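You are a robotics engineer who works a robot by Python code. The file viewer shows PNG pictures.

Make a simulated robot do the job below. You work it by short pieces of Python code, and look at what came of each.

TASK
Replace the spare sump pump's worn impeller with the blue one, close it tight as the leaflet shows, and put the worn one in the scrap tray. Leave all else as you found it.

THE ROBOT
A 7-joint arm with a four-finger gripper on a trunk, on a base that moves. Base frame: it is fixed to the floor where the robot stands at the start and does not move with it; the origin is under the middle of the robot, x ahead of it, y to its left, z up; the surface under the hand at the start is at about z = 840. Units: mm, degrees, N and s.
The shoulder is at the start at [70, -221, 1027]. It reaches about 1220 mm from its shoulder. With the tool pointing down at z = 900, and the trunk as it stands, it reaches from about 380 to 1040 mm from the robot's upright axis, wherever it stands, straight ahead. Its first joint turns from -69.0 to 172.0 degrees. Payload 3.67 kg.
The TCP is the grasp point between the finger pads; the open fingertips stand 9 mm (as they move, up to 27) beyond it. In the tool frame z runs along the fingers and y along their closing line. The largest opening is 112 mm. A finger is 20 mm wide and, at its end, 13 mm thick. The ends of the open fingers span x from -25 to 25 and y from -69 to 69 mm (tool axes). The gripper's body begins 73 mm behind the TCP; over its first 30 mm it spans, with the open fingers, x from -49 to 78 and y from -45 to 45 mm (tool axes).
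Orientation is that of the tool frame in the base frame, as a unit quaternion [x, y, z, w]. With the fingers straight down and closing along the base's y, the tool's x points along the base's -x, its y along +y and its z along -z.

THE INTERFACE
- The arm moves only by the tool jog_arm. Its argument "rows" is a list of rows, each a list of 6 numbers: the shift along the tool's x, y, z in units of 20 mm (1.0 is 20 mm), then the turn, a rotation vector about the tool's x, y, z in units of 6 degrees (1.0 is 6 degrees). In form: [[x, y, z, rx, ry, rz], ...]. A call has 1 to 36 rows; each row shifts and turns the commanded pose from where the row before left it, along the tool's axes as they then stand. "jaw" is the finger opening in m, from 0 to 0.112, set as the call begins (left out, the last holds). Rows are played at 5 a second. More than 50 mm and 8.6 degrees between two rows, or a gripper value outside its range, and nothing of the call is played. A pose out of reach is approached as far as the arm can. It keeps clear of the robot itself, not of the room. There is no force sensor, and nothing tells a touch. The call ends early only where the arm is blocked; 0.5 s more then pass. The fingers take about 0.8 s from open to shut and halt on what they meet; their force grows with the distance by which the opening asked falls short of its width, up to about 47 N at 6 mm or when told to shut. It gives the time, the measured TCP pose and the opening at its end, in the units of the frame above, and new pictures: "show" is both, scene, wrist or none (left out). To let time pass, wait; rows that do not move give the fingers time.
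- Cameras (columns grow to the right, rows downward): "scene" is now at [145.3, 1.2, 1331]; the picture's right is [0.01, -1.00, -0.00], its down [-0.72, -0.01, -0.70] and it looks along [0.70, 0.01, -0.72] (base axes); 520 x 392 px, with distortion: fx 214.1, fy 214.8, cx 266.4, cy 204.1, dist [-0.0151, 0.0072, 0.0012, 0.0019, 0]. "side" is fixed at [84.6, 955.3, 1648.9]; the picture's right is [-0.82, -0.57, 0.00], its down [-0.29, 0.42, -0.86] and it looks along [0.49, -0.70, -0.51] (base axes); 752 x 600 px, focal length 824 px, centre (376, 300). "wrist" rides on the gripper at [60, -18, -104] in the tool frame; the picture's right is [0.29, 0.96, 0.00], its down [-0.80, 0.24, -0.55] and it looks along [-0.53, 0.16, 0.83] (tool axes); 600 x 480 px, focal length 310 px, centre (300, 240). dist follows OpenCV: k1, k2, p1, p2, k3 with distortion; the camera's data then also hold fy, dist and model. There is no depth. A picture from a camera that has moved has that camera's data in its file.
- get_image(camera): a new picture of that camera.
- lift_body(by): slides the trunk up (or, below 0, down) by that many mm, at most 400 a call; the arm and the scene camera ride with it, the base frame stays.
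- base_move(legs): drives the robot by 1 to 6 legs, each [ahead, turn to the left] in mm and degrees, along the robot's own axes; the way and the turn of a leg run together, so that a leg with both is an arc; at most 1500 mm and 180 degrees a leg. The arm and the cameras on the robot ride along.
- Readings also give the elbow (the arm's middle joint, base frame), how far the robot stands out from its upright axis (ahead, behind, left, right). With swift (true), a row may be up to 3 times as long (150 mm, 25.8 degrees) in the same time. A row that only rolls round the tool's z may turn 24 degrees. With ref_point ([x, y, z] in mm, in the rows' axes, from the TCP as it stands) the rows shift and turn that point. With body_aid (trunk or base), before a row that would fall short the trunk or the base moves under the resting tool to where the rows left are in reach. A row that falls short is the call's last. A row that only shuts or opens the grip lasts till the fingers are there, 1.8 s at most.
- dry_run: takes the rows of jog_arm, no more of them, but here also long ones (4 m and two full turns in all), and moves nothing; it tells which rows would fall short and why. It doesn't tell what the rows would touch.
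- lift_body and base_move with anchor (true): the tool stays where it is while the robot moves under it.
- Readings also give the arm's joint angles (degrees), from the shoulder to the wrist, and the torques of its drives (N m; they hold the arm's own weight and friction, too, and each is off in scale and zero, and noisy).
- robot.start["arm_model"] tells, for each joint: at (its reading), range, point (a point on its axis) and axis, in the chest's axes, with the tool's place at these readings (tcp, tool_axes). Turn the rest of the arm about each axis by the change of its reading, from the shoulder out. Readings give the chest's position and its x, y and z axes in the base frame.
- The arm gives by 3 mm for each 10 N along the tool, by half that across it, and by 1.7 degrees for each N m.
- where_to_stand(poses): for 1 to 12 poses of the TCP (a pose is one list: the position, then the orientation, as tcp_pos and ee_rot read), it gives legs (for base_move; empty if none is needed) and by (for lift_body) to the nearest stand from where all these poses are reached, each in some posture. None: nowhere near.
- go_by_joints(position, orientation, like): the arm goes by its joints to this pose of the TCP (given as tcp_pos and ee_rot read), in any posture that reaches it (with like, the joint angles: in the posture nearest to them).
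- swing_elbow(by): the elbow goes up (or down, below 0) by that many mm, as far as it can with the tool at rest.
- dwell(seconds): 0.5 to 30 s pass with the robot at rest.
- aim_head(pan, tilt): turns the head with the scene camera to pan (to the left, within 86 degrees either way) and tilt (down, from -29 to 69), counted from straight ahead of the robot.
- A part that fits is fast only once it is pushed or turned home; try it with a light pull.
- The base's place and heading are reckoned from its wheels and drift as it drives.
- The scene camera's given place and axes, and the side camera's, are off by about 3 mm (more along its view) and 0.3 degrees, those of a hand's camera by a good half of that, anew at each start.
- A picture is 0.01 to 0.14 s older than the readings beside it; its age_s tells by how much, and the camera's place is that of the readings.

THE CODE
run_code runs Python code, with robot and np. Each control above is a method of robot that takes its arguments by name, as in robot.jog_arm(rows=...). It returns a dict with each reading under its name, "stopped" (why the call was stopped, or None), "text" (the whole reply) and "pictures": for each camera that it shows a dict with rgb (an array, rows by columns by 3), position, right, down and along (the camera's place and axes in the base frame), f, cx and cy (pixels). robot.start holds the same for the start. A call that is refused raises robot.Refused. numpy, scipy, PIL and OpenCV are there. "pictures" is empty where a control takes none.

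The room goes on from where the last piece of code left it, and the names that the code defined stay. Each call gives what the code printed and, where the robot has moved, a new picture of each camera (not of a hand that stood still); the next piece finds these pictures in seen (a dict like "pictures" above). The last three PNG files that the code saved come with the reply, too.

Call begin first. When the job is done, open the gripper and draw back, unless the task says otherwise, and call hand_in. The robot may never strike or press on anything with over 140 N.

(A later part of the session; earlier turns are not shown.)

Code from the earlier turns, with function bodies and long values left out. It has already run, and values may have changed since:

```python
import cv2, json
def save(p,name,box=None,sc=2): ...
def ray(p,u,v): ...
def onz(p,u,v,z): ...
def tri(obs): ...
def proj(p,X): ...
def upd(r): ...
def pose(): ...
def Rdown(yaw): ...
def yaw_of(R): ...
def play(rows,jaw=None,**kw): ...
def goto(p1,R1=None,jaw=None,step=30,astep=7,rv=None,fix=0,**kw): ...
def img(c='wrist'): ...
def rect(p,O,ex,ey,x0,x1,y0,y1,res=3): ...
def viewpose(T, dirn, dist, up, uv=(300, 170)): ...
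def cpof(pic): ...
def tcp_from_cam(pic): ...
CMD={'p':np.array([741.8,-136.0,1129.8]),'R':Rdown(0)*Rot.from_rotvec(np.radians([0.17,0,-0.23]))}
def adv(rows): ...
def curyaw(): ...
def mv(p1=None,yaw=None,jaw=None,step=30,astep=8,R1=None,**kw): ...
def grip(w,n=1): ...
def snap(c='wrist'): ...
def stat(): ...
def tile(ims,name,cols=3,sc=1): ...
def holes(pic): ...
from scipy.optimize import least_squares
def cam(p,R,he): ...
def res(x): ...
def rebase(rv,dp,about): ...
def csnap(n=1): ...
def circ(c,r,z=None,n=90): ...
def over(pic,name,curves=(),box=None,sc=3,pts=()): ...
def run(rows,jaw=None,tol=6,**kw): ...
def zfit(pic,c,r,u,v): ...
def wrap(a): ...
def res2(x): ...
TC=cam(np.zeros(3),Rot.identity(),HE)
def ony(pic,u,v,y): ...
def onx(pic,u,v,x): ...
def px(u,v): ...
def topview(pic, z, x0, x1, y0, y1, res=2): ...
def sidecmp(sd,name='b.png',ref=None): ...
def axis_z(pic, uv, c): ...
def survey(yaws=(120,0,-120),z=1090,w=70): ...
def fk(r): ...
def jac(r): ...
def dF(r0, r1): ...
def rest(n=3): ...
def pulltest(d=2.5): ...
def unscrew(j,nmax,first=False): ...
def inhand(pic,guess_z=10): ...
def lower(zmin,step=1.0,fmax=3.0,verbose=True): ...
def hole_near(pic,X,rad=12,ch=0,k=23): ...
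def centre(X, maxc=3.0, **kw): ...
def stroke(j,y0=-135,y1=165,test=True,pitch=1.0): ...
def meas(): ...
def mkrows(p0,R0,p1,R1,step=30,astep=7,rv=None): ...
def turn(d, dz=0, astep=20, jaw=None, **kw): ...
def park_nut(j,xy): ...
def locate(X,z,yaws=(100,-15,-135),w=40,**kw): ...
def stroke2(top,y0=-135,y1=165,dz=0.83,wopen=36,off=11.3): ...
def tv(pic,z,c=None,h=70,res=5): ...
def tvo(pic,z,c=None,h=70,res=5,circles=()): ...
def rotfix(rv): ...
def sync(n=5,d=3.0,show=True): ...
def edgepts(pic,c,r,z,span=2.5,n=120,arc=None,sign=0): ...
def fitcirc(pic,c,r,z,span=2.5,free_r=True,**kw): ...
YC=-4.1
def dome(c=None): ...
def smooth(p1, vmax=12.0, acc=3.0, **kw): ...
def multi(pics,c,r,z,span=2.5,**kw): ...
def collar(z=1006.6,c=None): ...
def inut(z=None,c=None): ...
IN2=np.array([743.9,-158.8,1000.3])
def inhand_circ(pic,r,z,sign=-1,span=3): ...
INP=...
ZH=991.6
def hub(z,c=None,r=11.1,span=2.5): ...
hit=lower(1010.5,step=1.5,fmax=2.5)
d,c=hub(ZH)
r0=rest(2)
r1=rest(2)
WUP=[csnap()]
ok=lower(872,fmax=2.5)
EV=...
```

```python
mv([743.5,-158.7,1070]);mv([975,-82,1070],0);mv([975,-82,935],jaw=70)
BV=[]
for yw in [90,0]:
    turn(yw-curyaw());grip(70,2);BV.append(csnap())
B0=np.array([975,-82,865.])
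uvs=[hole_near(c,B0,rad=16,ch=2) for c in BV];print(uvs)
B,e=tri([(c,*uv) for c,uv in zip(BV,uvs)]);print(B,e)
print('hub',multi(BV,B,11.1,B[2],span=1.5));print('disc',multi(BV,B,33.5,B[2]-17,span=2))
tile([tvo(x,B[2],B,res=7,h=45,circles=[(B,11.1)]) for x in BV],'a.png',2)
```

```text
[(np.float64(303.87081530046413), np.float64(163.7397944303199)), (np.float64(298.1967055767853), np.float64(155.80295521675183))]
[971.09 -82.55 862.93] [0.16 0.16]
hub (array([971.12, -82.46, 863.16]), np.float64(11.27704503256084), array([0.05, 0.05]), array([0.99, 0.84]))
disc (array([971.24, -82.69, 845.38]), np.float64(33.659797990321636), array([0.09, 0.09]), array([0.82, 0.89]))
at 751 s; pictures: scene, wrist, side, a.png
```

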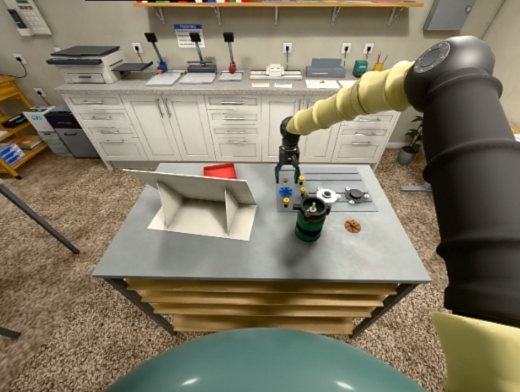

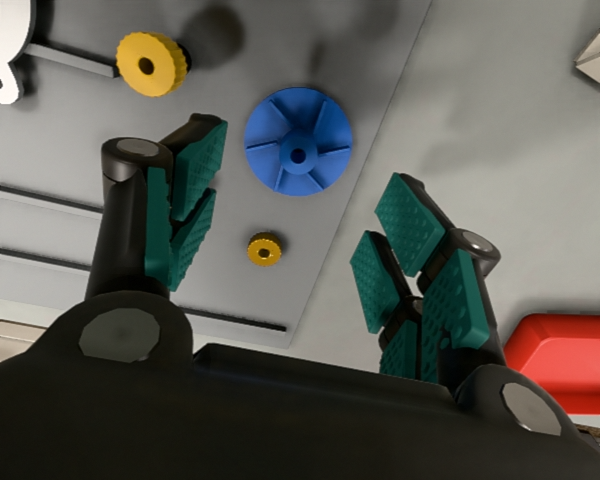

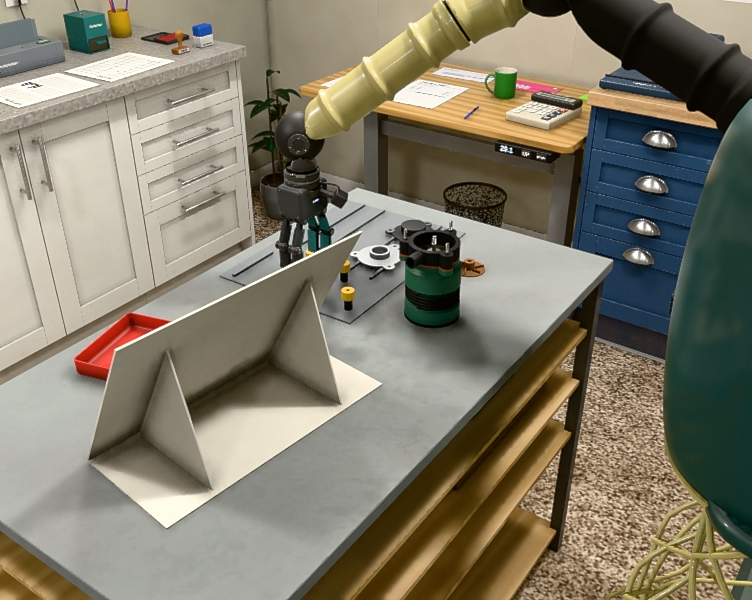

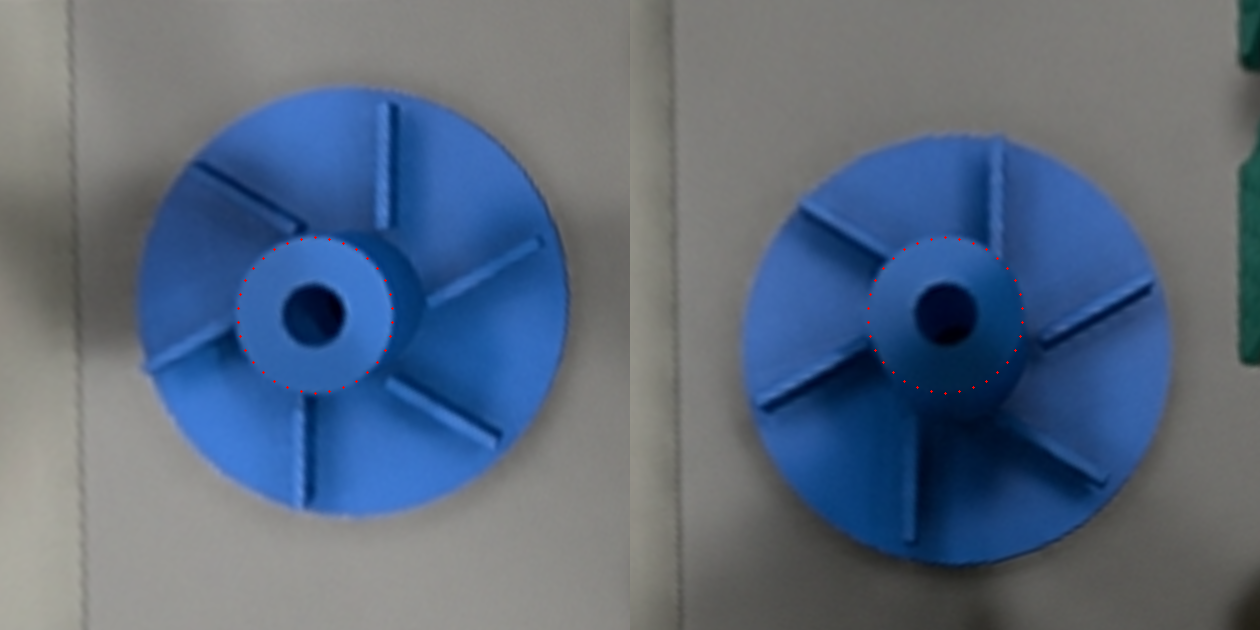

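```python
grip(30,2);mv([B[0],B[1],897],0,step=12);grip(30,1)
c=csnap();d=fitcirc(c,B,4.5,863.5,span=2,sign=1);print(d)
mv([d[0],d[1],888],step=5);print(lower(882.3,step=1.5,fmax=2.5))
c=csnap();d=fitcirc(c,B,4.5,863.5,span=2,sign=1);print(d,CMD['p'])
r0=rest(2);grip(0,2);r1=rest(2);print(dF(r0,r1));stat()
mv(CMD['p']+[0,0,30],step=8);grip(0,1);a=csnap()
def bore_in_hand(pic,r=4.5,z=19.):
    t=dict(TC,rgb=pic['rgb']);f=fitcirc(t,[0,0],r,z,span=2,sign=1);return f,axis_z(t,proj(t,[f[0],f[1],z]),np.zeros(3))
print(bore_in_hand(a))
t=dict(TC,rgb=a['rgb']);print('disc',fitcirc(t,[0,0],33.6,36.5,free_r=False));t2=dict(TC,rgb=WUP[-1]['rgb']);print('worn',bore_in_hand(WUP[-1]),fitcirc(t2,[0,0],33.6,36.5,free_r=False))
tile([over(x,None,[circ([0,0,19],4.5),circ([0,0,19],11.1),circ([0,0,36.5],33.6)],box=(210,90,390,270),sc=4) for x in (t,t2)],'a.png',2)
```

```text
[971.39 -83.37   4.47   0.78]
  z 886.5 meas 886.8 F [-0.17  0.3  -0.23]
  z 885.0 meas 883.8 F [-0.6   0.49  0.56]
  z 883.5 meas 883.5 F [-0.36  0.61 -0.24]
  z 882.3 meas 883.3 F [-1.45 -0.32  1.24]
False
[971.53 -83.2    4.5    0.73] [971.39 -83.38 882.29]
[ 0.11 -0.29 -0.65 -0.04  0.03  0.02]
t 760.0 cmd [971.39 -83.38 882.29] yaw -0.0 dp [-1.09 -2.12  0.81] drot [ 0.23 -0.23 -0.11] w 18.0 q7 36.8 tau [42.39, 2.7, 9.9, -8.57, 0.12, -0.39, -0.02]
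(array([-1.15,  0.62,  4.02,  0.88]), (np.float64(16.536297875202692), array([0.08, 0.27])))
disc [-0.06 -0.02 33.6   0.57]
worn (array([-0.3 ,  0.1 ,  4.46,  1.  ]), (np.float64(18.38873185396615), array([0.  , 0.01]))) [-0.19  0.2  33.6   0.66]
at 762 s; pictures: scene, wrist, side, a.png
```

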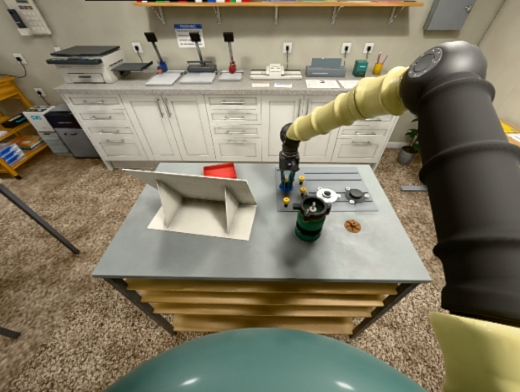

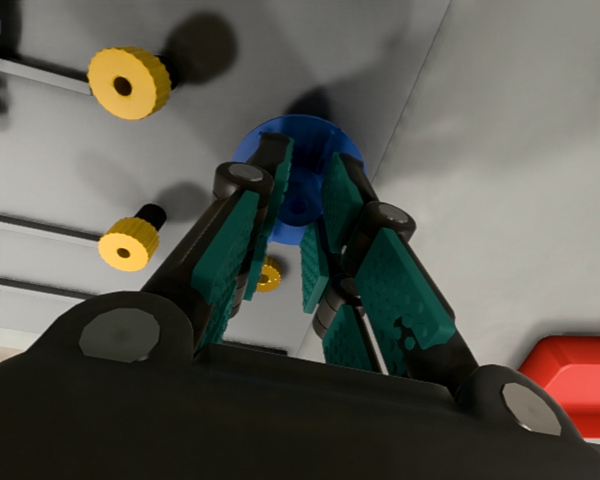

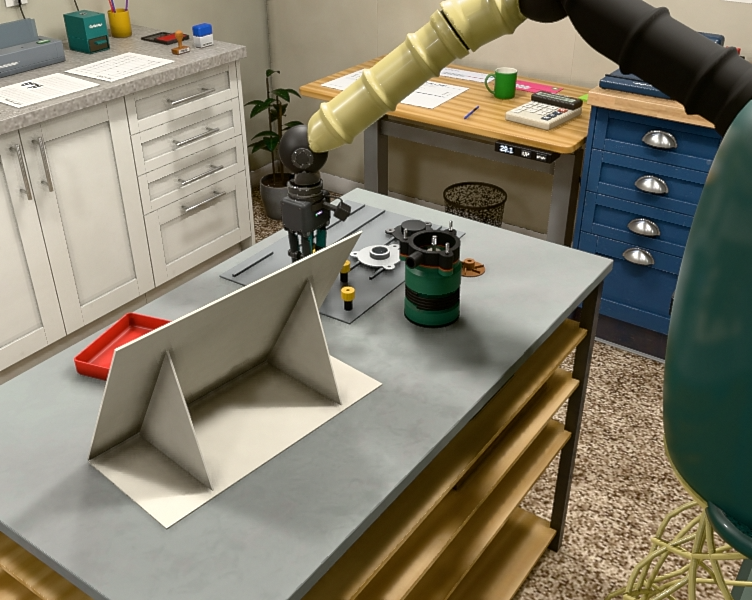

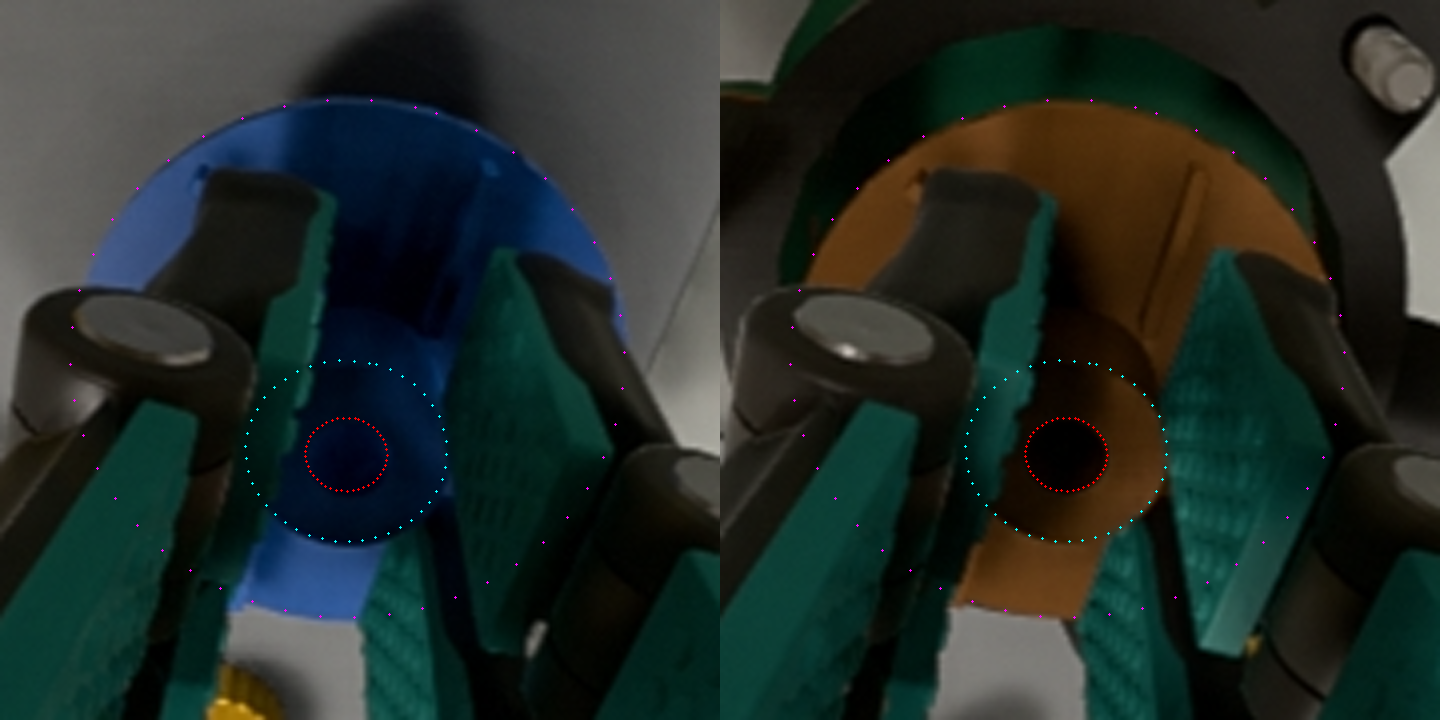

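```python
mv(CMD['p']*[1,1,0]+[0,0,1075]);mv([743.4,-158.4,1075],YC);mv([743.4,-158.4,WUP[-1]['cp'][2]],step=8);grip(0,2)
def patchshift(ref,cur,X,h,res=8,search=3.5):
    # apparent shift (cur - ref) of the scenery near X, in my frame, mm
    a=tv(ref,X[2],X,h,res).astype(np.float32);b=tv(cur,X[2],X,h+search,res).astype(np.float32)
    def pre(i):
        g=np.log(i.mean(2)+8);return cv2.GaussianBlur(g,(0,0),1.5)-cv2.GaussianBlur(g,(0,0),12)
    m=cv2.matchTemplate(pre(b),pre(a),cv2.TM_CCOEFF_NORMED);j,i=np.unravel_index(m.argmax(),m.shape)
    return np.array([-(j-search*res)/res,-(i-search*res)/res,m.max()])
STUD=np.array([[700.6,-131.0,1009.8],[740.4,-210.4,1009.8],[789.6,-136.5,1009.8]])
def cmpref(ref,cur,feats):
    out=[]
    for X,h in feats:
        sft=patchshift(ref,cur,np.array(X,float),h);rel=sft[:2]-(cur['cp']-ref['cp'])[:2];out.append(np.r_[rel,sft[2]])
    return np.array(out)   # how far the hand must move to stand as in ref
FE=[(STUD[0],4.5),(STUD[1],4.5),([699,-136,990.5],12),([738,-212,990.5],11),([704,-158,990.5],9)]
c=csnap();print(cmpref(WUP[-1],c,FE));stat()
tile([over(x,None,box=(160,50,440,270),sc=2.5) for x in (WUP[-1],c)],'a.png',2)
```

```text
[[1.25 1.25 0.94]
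 [1.37 1.   0.93]
 [1.37 1.25 0.92]
 [1.37 1.   0.91]
 [1.37 1.75 0.65]]
t 767.2 cmd [ 743.39 -158.38 1045.49] yaw -4.1 dp [-2.19 -2.32  0.01] drot [ 0.11 -0.    0.2 ] w 18.0 q7 51.5 tau [30.07, -4.55, 9.62, -8.12, 0.22, -0.42, -0.01]
at 767 s; pictures: scene, wrist, side, a.png
```

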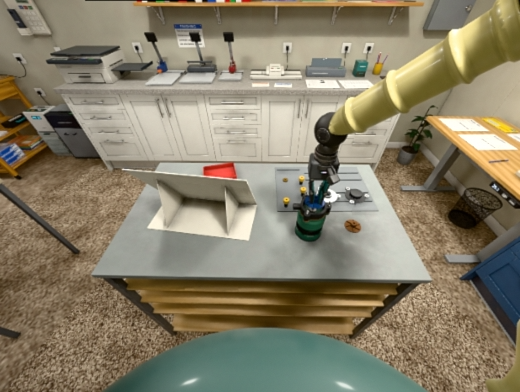

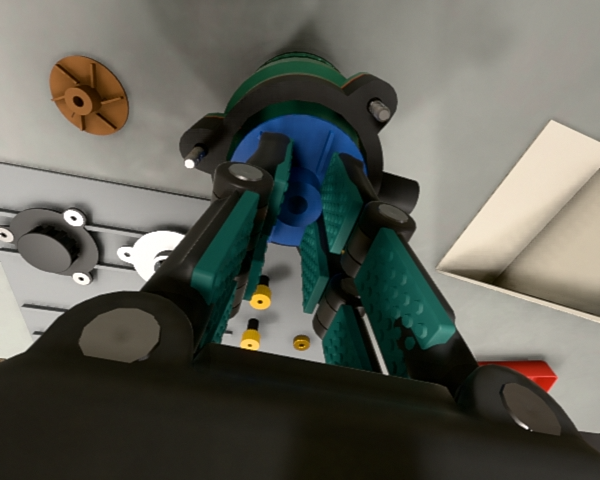

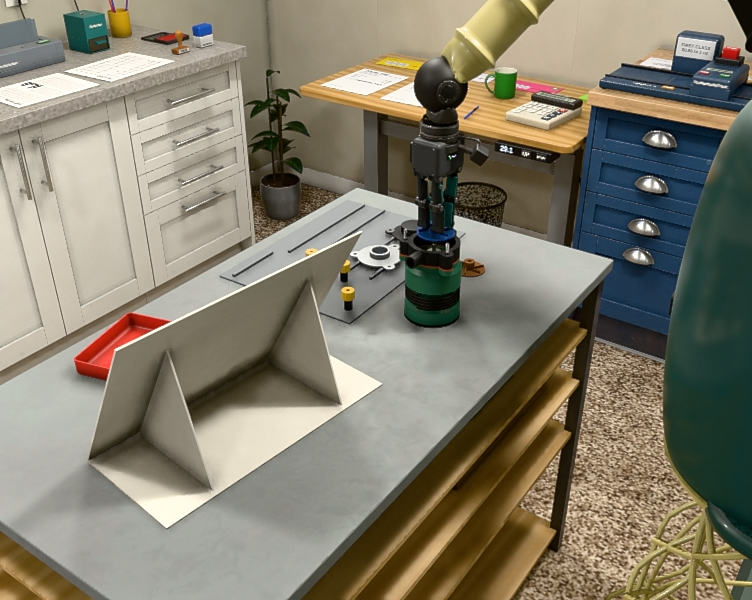

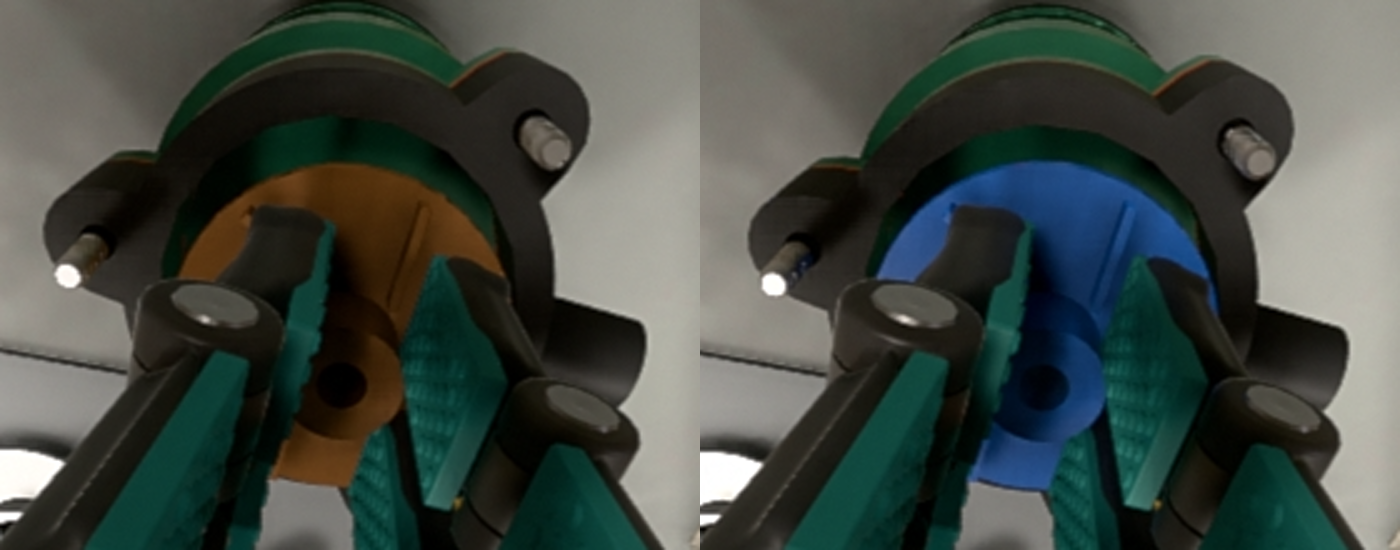

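```python
for k in [6,8,10,12]: print(k,cmpref(WUP[k],WUP[14],FE[:4]).mean(0))
def servo(ref,feats,tol=0.25,n=4,gain=1.0):
    for i in range(n):
        c=csnap();o=cmpref(ref,c,feats);o=o[o[:,2]>0.6];e=np.median(o[:,:2],0)
        print('  servo',e,'spread',o[:,:2].std(0),len(o))
        if np.linalg.norm(e)<tol: return True
        mv(CMD['p']+[e[0]*gain,e[1]*gain,0]);run([[0]*6])
    return False
servo(WUP[10],FE[:4])
mv(CMD['p']*[1,1,0]+[0,0,1041.5]);run([[0]*6]);servo(WUP[10],FE[:4])
hit=lower(1031,step=1.5,fmax=3);print(hit)
c=csnap();print(cmpref(WUP[8],c,FE[:4]))
```

```text
6 [-0.41 -0.03  0.82]
8 [-0.22 -0.19  0.85]
10 [-0.09 -0.59  0.91]
12 [0.12 0.12 0.94]
  servo [1.31 0.56] spread [0.15 0.1 ] 4
  servo [-0.55 -0.54] spread [0.14 0.23] 4
  servo [-0.58 -0.54] spread [0.14 0.23] 4
  servo [0.15 0.71] spread [0.14 0.18] 4
  servo [-0.33 -0.61] spread [0.09 0.3 ] 4
  servo [ 0.22 -0.14] spread [0.11 0.15] 4
  servo [ 0.15 -0.16] spread [0.09 0.18] 4
  z 1040.0 meas 1040.7 F [ 0.07 -1.02 -0.97]
  z 1038.5 meas 1037.7 F [ 0.48 -0.47 -0.3 ]
  z 1037.0 meas 1037.9 F [-0.19 -0.22 -0.25]
  z 1035.5 meas 1035.0 F [-1.52 -0.5  -0.17]
  z 1034.0 meas 1034.0 F [-0.05 -1.35 -1.47]
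  z 1032.5 meas 1032.8 F [-2.48 -2.48 -1.05]
  z 1031.0 meas 1030.5 F [-3.82 -2.37  0.16]
False
[[-0.1   0.4   0.92]
 [-0.48  1.15  0.95]
 [-0.1   0.4   0.95]
 [-0.48  1.02  0.92]]
at 779 s; pictures: scene, wrist, side
```

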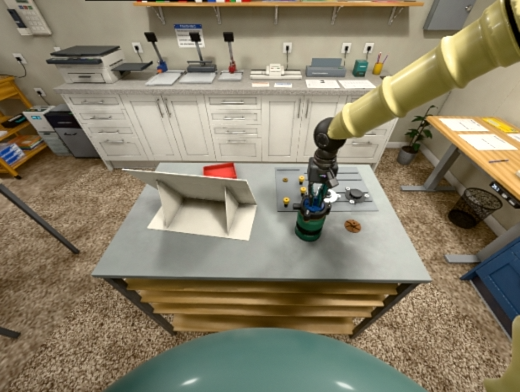

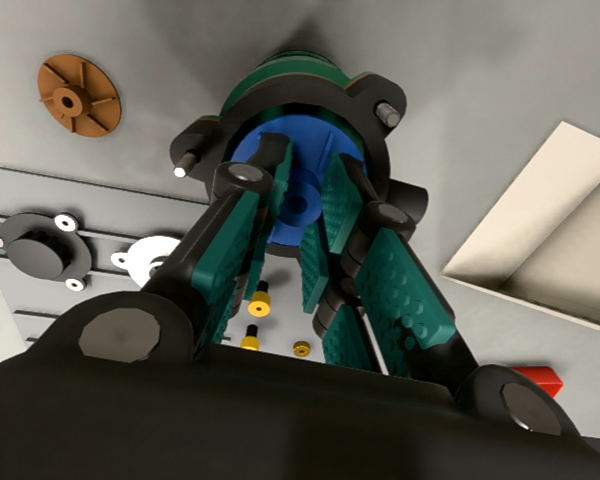

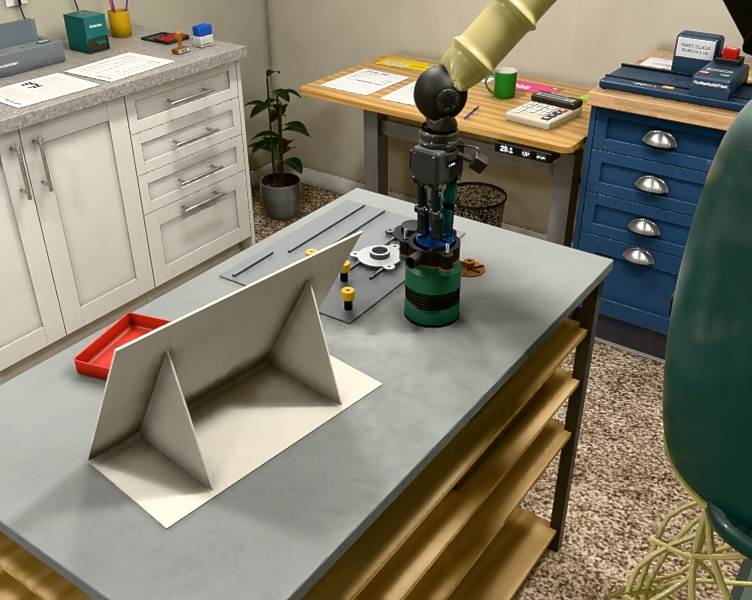

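```python
def lower2(zmin,r0,step=1.5,fmax=3.5,k=0.08):
    while CMD['p'][2]>zmin+1e-3:
        mv(CMD['p']-[0,0,min(step,CMD['p'][2]-zmin)]);r=rest(1);F=dF(r0,r)
        print('  z %.1f meas'%CMD['p'][2],r['tcp_pos'],'F',F[:3])
        if F[2]<-fmax: return True
        if np.hypot(F[0],F[1])>2.5: mv(CMD['p']-[F[0]*k,F[1]*k,0])
    return False
mv(CMD['p']+[0.4,0.4,0]);r0=rest(2)
print(lower2(1005,r0))
c=csnap();tile([over(x,None,box=(160,50,440,270),sc=2.5) for x in (WUP[0],c)],'a.png',2)
```

```text
z 1029.5 meas [741.9, -161.1, 1029.7] F [-2.56  0.76  0.23]
  z 1028.0 meas [742.3, -162.1, 1028.1] F [-0.38  0.26  0.34]
  z 1026.5 meas [742.5, -162.4, 1026.9] F [-1.02  0.83 -0.7 ]
  z 1025.0 meas [741.7, -160.2, 1024.6] F [-2.18  0.36 -0.39]
  z 1023.5 meas [742.0, -160.8, 1023.7] F [-2.61  1.96 -0.7 ]
  z 1022.0 meas [742.2, -160.9, 1023.5] F [-0.41  0.04 -3.42]
  z 1020.5 meas [742.2, -160.9, 1023.5] F [-0.77 -0.33 -3.89]
True
at 787 s; pictures: scene, wrist, side, a.png
```

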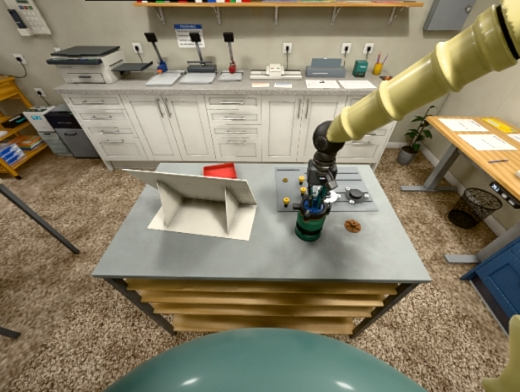

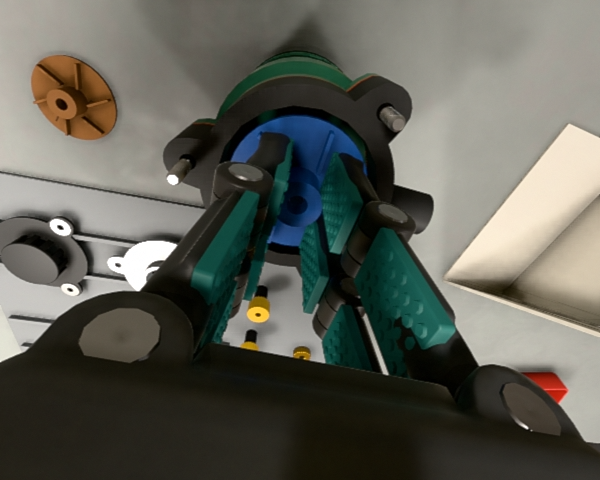

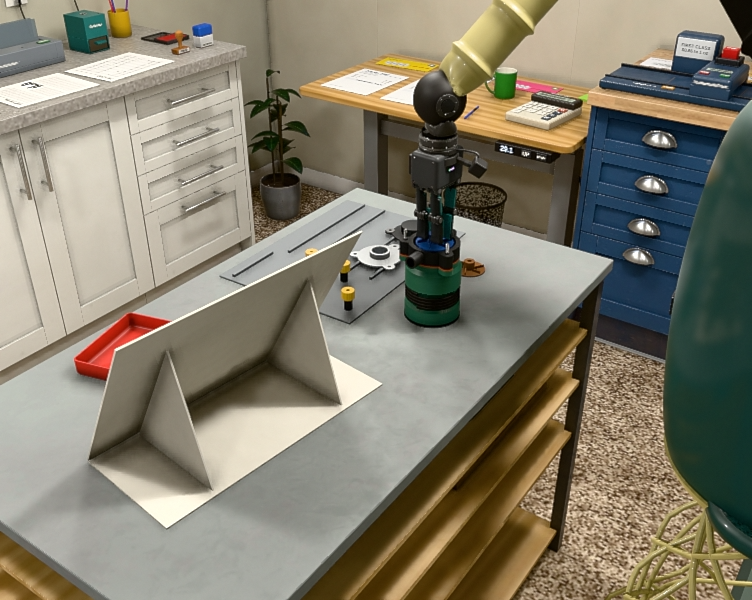

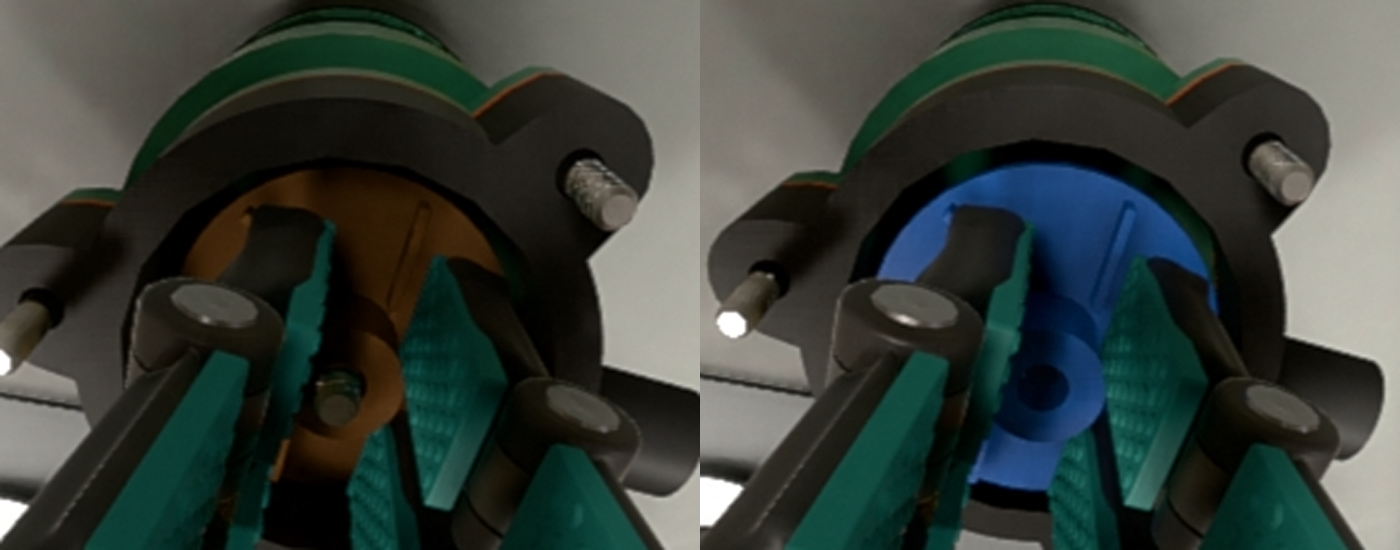

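```python
mv(CMD['p']*[1,1,0]+[0,0,1025]);rr0=rest(3);print(dF(r0,rr0))
c=csnap();print(cmpref(WUP[5],c,FE[:4]));print(cmpref(WUP[4],c,FE[:4]));print(cmpref(WUP[2],c,FE[:4]))
base=CMD['p'].copy()
for dx,dy in [(0.5,0),(0.5,-0.5),(0.9,0),(0.5,0.5)]:
    mv(base+[dx,dy,0]);rs=rest(2);Fs=dF(rr0,rs)
    mv(base+[dx,dy,-2]);mv(base+[dx,dy,-4]);r=rest(2);F=dF(rr0,r);print(dx,dy,Fs[:3],F[:3],r['tcp_pos'])
    if r['tcp_pos'][2]<1022.3 and F[2]>-2.5: print('through');break
    mv(base+[dx,dy,0])
```

```text
[-0.37  0.58  0.08 -0.15 -0.15 -0.09]
[[-0.4   0.8   0.92]
 [-0.53  1.17  0.94]
 [-0.28  0.8   0.94]
 [-0.65  1.05  0.95]]
[[-0.4   0.67  0.92]
 [-0.53  0.67  0.93]
 [-0.28  0.67  0.94]
 [-0.78  0.8   0.95]]
[[-0.4   0.92  0.9 ]
 [-0.9   1.3   0.85]
 [-0.4   0.67  0.91]
 [-1.03  1.3   0.94]]
0.5 0 [-0.48  0.06 -0.02] [-2.71 -0.74 -4.48] [744.4, -160.7, 1023.4]
0.5 -0.5 [-0.76 -0.46  0.2 ] [-0.43 -0.32  0.95] [743.2, -160.9, 1021.1]
through
at 795 s; pictures: scene, wrist, side
```

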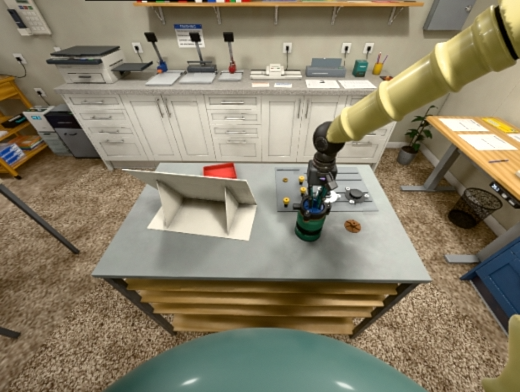

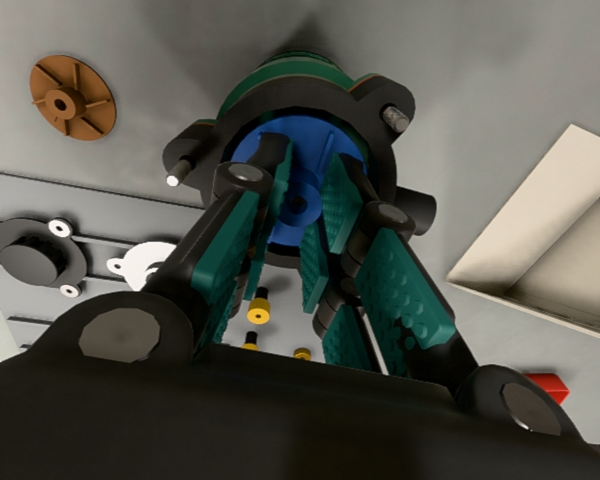

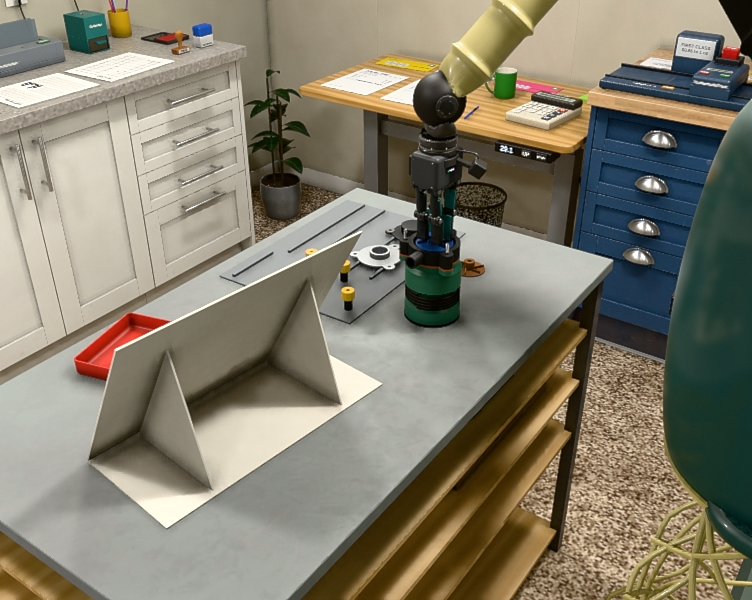

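```python
print(lower2(1004,rr0,fmax=5))
c=csnap();tile([over(x,None,box=(160,50,440,270),sc=2.5) for x in (WUP[0],c)],'a.png',2)
```

```text
z 1019.5 meas [744.1, -161.5, 1019.3] F [-0.77 -0.29  0.62]
  z 1018.0 meas [743.4, -160.8, 1018.4] F [-0.1  -1.81  0.45]
  z 1016.5 meas [744.4, -160.8, 1016.8] F [-0.51 -1.53  0.5 ]
  z 1015.0 meas [744.3, -161.2, 1015.2] F [-1.24 -1.77  0.13]
  z 1013.5 meas [742.6, -160.5, 1015.4] F [-0.09 -0.69  0.11]
  z 1012.0 meas [742.2, -160.6, 1011.7] F [-1.87 -1.04  0.85]
  z 1010.5 meas [742.9, -160.8, 1011.9] F [-0.38 -0.37  0.97]
  z 1009.0 meas [743.5, -161.0, 1009.4] F [-1.5  -1.84  1.55]
  z 1007.5 meas [743.5, -161.2, 1007.0] F [-1.46 -2.34  0.36]
  z 1006.0 meas [743.5, -160.4, 1007.8] F [-0.02  0.24 -3.16]
  z 1004.5 meas [743.5, -160.4, 1007.8] F [ 0.56 -0.56 -4.47]
  z 1004.0 meas [743.5, -160.4, 1007.8] F [-0.32 -0.18 -7.45]
True
at 805 s; pictures: scene, wrist, side, a.png
```

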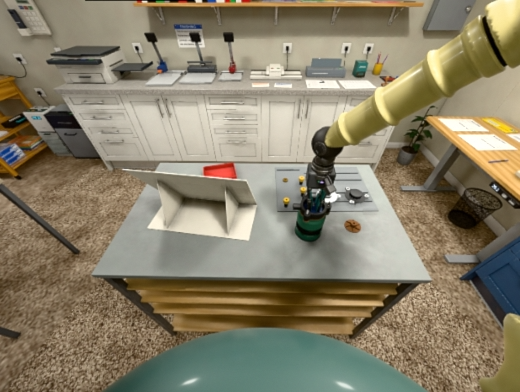

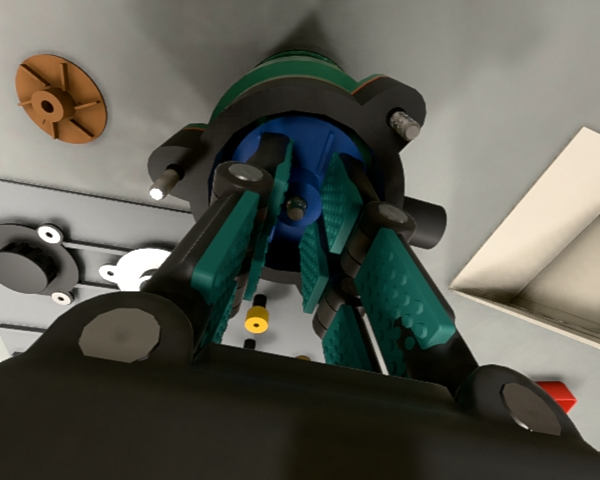

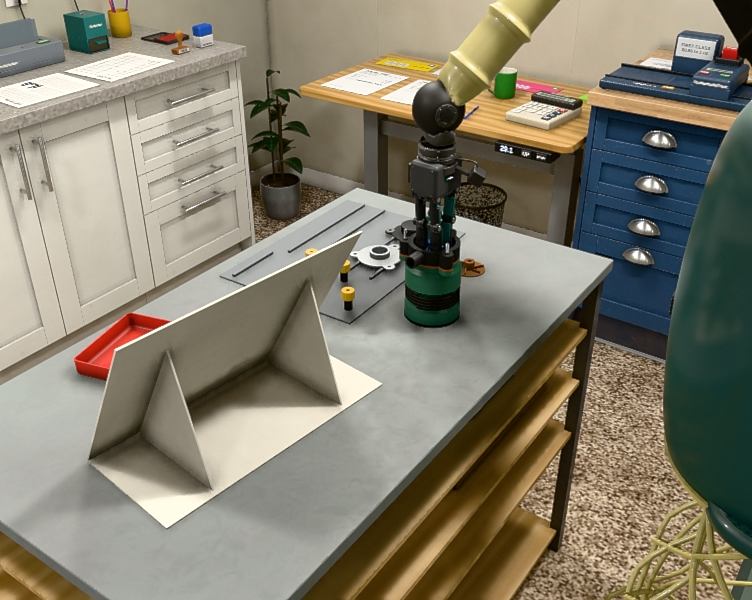

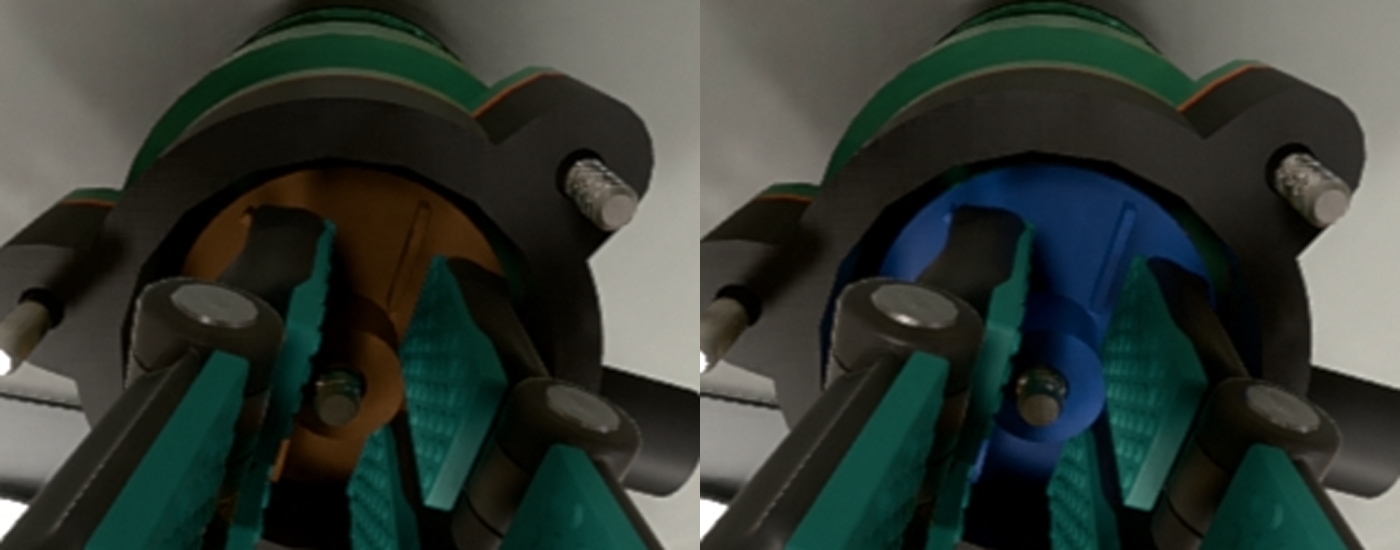

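```python
mv(CMD['p']*[1,1,0]+[0,0,1007]);grip(26,3);mv(CMD['p']+[0,0,24],step=6);grip(90,2)
HV2=[]
for yw in [-124.1,115.9,-4.1]:
    turn(yw-curyaw());grip(90,2);HV2.append(csnap())
print('casing in',multi(HV2,IN2,37.6,990.3,sign=1))
print('hub',multi(HV2,IN2,11,990.5,span=2))
SH=multi(HV2,IN2,3.2,999.5,span=1.2,sign=-1);print('shaft',SH)
save(HV2[-1],'b.png',(170,50,450,300),3)
mv(CMD['p']*[1,1,0]+[0,0,1070]);mv([INP[0],INP[1],1070],0);mv([INP[0],INP[1],905],jaw=34);grip(34,1)
c=csnap();zt=INP[2]-19.5
d=fitcirc(c,INP,4.3,zt,span=2.5,sign=1);print(d,INP)
over(c,'a.png',[circ(d,4.3,zt),circ(d,12.4,zt)],box=(210,90,390,270),sc=4)
```

```text
casing in (array([ 743.97, -158.86,  991.64]), np.float64(37.54443142866914), array([0.33, 0.39, 0.11]), array([0.93, 0.92, 0.89]))
hub (array([ 743.77, -158.46,  991.86]), np.float64(11.146386887188417), array([0.32, 0.36, 0.15]), array([0.95, 0.97, 1.  ]))
shaft (array([ 743.64, -158.46, 1002.02]), np.float64(3.2292200772011688), array([0.21, 0.54, 0.5 ]), array([1.  , 0.79, 1.  ]))
[1051.72  -84.48    4.12    1.  ] [1049.99  -84.98  875.19]
at 822 s; pictures: scene, wrist, side, b.png, a.png
```

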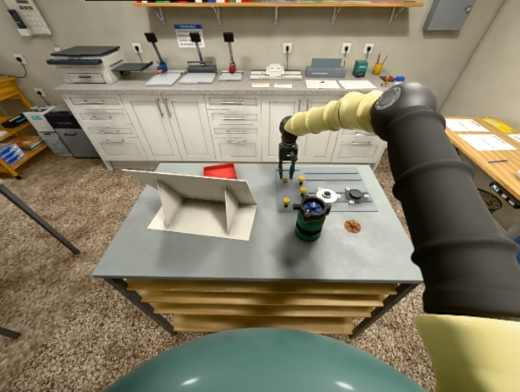

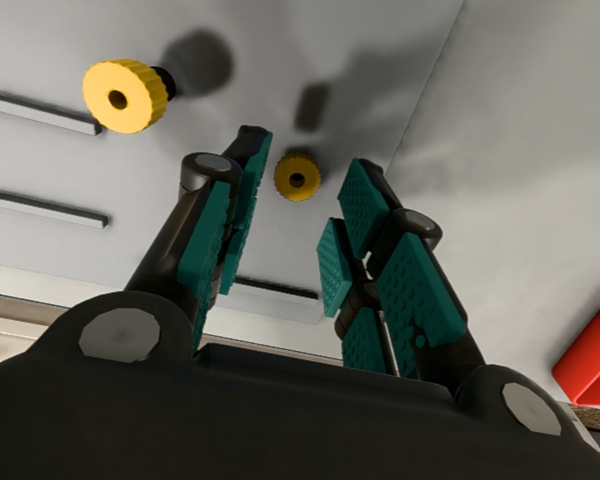

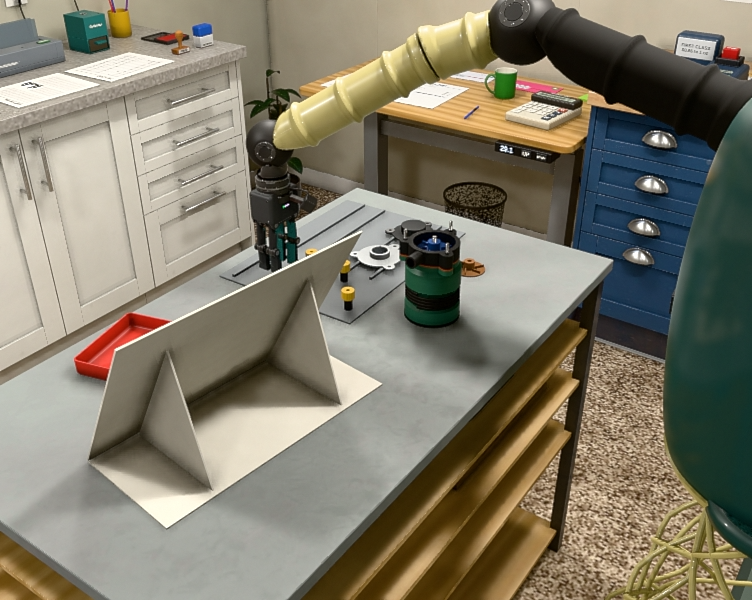

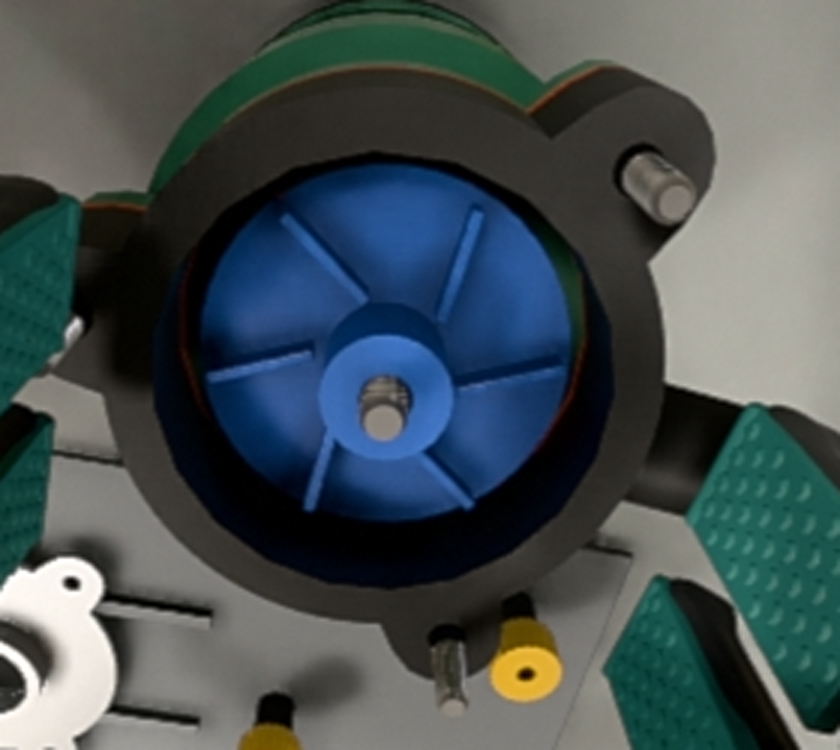

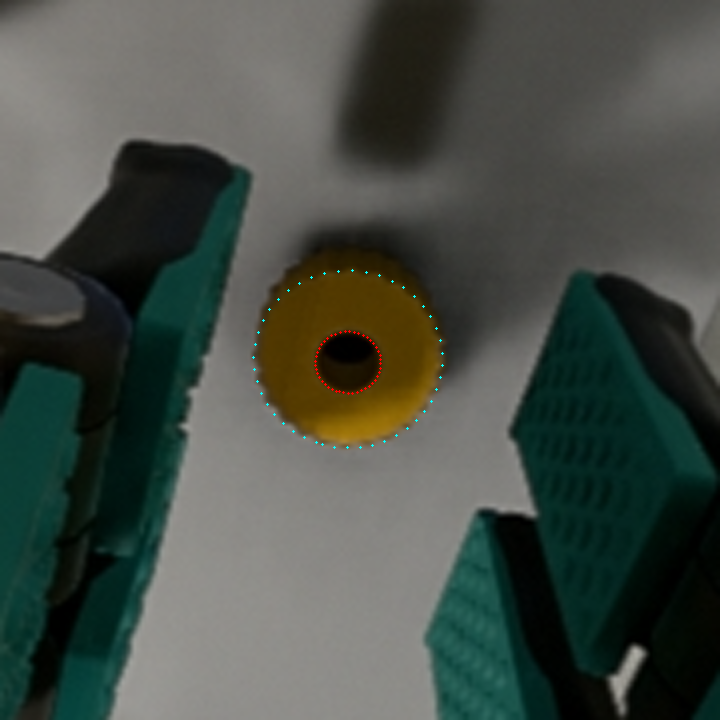

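```python
mv([d[0],d[1],884],step=8);grip(34,1);c=csnap();d=fitcirc(c,d,4.2,zt,span=2,sign=1);print(d,CMD['p'])
mv([d[0],d[1],880]);hit=lower(874.5,step=1.5,fmax=2.5);print(hit)
if hit: mv(CMD['p']+[0,0,2.5])
c=csnap();d=fitcirc(c,d,4.2,zt,span=2,sign=1);print(d,CMD['p'])
r0=rest(2);grip(0,2);r1=rest(2);print(dF(r0,r1));stat()
mv(CMD['p']+[0,0,40],step=8);grip(0,1);a=csnap();print(bore_in_hand(a,4.2,19))
t=dict(TC,rgb=a['rgb']);over(t,'a.png',[circ([0,0,19],4.2),circ([0,0,19],12.4),circ([0,0,28.5],12.4)],box=(240,140,360,260),sc=6)
```

```text
[1049.55  -83.99    4.19    1.  ] [1051.69  -84.48  883.99]
  z 878.5 meas 879.8 F [-0.08  0.12 -0.83]
  z 877.0 meas 876.3 F [ 0.16  0.65 -0.14]
  z 875.5 meas 874.8 F [ 0.58  0.76 -0.14]
  z 874.5 meas 874.0 F [0.08 0.65 0.17]
False
[1050.43  -84.73    4.25    1.  ] [1049.59  -83.98  874.49]
[ 0.3  -0.02 -0.11  0.03  0.07  0.03]
t 830.1 cmd [1049.59  -83.98  874.49] yaw -0.0 dp [-0.39 -1.52 -0.29] drot [ 0.23  0.11 -0.11] w 21.9 q7 28.9 tau [45.76, 2.27, 9.39, -10.11, 0.14, -0.27, -0.09]
(array([-0.98,  0.15,  3.82,  0.88]), (np.float64(17.079741347899144), array([-0.03, -0.11])))
at 832 s; pictures: scene, wrist, side, a.png
```

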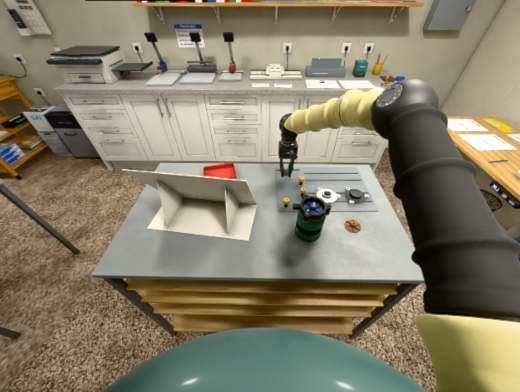

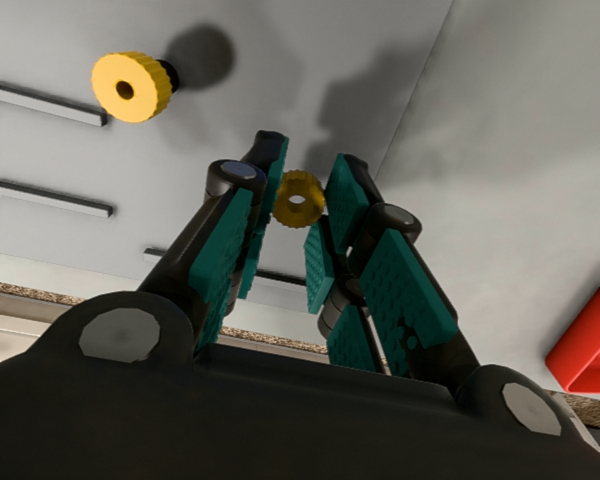

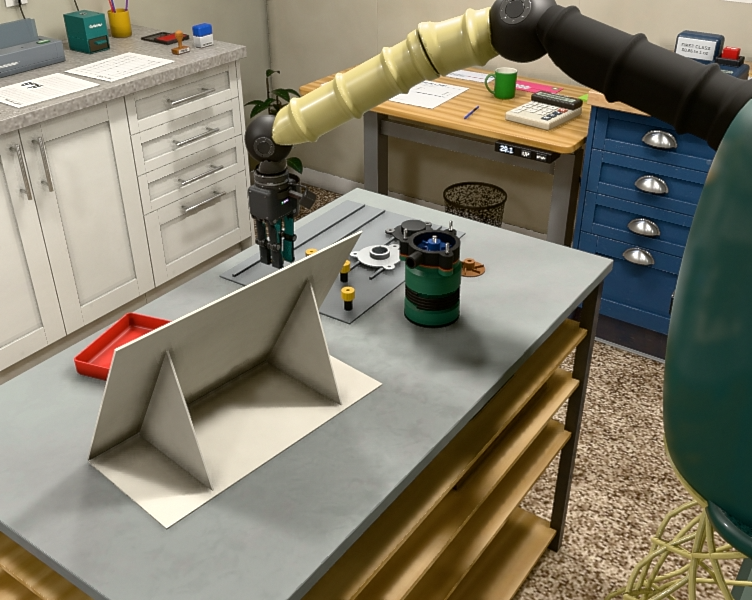

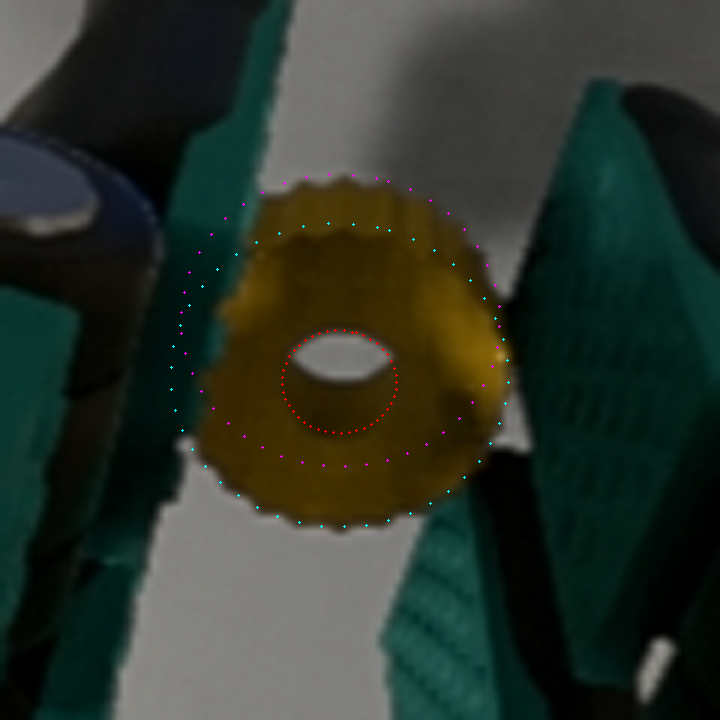

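```python
ANG=np.radians([145.9,-94.1,25.9])
def pumpfit(pic,x0,circles,iters=(2.5,1.2,0.8),free_z=True,verbose=False):
    # x0=(x,y,dz,dtheta); circles: (stud index or None, r, z, sign, n)
    x=np.array(x0,float)
    def cen(x,j): return x[:2] if j is None else x[:2]+51.0*np.array([np.cos(ANG[j]+np.radians(x[3])),np.sin(ANG[j]+np.radians(x[3]))])
    for sp in iters:
        data=[]
        for j,r,z,sg,n in circles:
            P,st=edgepts(pic,cen(x,j),r,z+x[2],min(sp,r*0.6),n=n,sign=sg)
            D=np.c_[P,np.full(n,z+x[2])]-pic['position'];w=np.clip(st/max(np.percentile(st,60),1e-6),0,1)
            data.append((j,r,z,D,w))
        def f(y):
            out=[]
            for j,r,z,D,w in data:
                Q=pic['position'][:2]+D[:,:2]*((z+y[2]-pic['position'][2])/D[:,2:3])
                out.append((np.hypot(*(Q-cen(y,j)).T)-r)*w)
            return np.r_[np.concatenate(out),(y[2]-x0[2])*(0.05 if free_z else 50),(y[3]-x0[3])*0.05]
        so=least_squares(f,x,loss='cauchy',f_scale=.12);x=so.x
    return x,np.mean(np.abs(so.fun)<.2)
OPEN=[(None,37.6,990.3,0,120),(None,46.2,990.3,0,120)]+[(j,2.45,1009.8,0,30) for j in range(3)]
for c in HV2+EV:
    x,q=pumpfit(c,[743.8,-159,0,0],OPEN);print(x,q,'shaft',fitcirc(c,x,3.2,999.8+x[2],span=1.2,sign=-1)[:2]-x[:2])
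mv(CMD['p']*[1,1,0]+[0,0,1075]);mv([743.8,-158.8,1075]);turn(140-curyaw());mv([743.8,-158.8,1032],140,step=10);grip(0,2)
c=csnap();x,q=pumpfit(c,[743.8,-159,0,0],OPEN);print(x,q,CMD['p'])
def pcurves(x,circles):
    return [circ(x[:2] if j is None else x[:2]+51*np.array([np.cos(ANG[j]+np.radians(x[3])),np.sin(ANG[j]+np.radians(x[3]))]),r,z+x[2],n=2*n) for j,r,z,sg,n in circles]
over(c,'a.png',pcurves(x,OPEN),box=(150,50,460,320),sc=4)
```

```text
[ 743.59 -159.28    0.97   -0.2 ] 0.7891566265060241 shaft [0.01 0.1 ]
[ 744.29 -158.82    1.18    0.71] 0.7650602409638554 shaft [-0.63  0.79]
[ 744.01 -158.76    0.92   -0.29] 0.8102409638554217 shaft [-0.17  0.05]
[ 744.18 -158.73    0.6    -0.31] 0.7349397590361446 shaft [-0.07 -0.07]
[ 744.14 -159.12   -0.24    0.98] 0.7259036144578314 shaft [-0.08 -0.02]
[ 743.79 -159.96    0.08   -0.1 ] 0.7771084337349398 shaft [ 0.05 -0.05]
[ 744.37 -158.81    1.      0.88] 0.7349397590361446 [ 743.79 -158.78 1031.99]
at 840 s; pictures: scene, wrist, side, a.png
```

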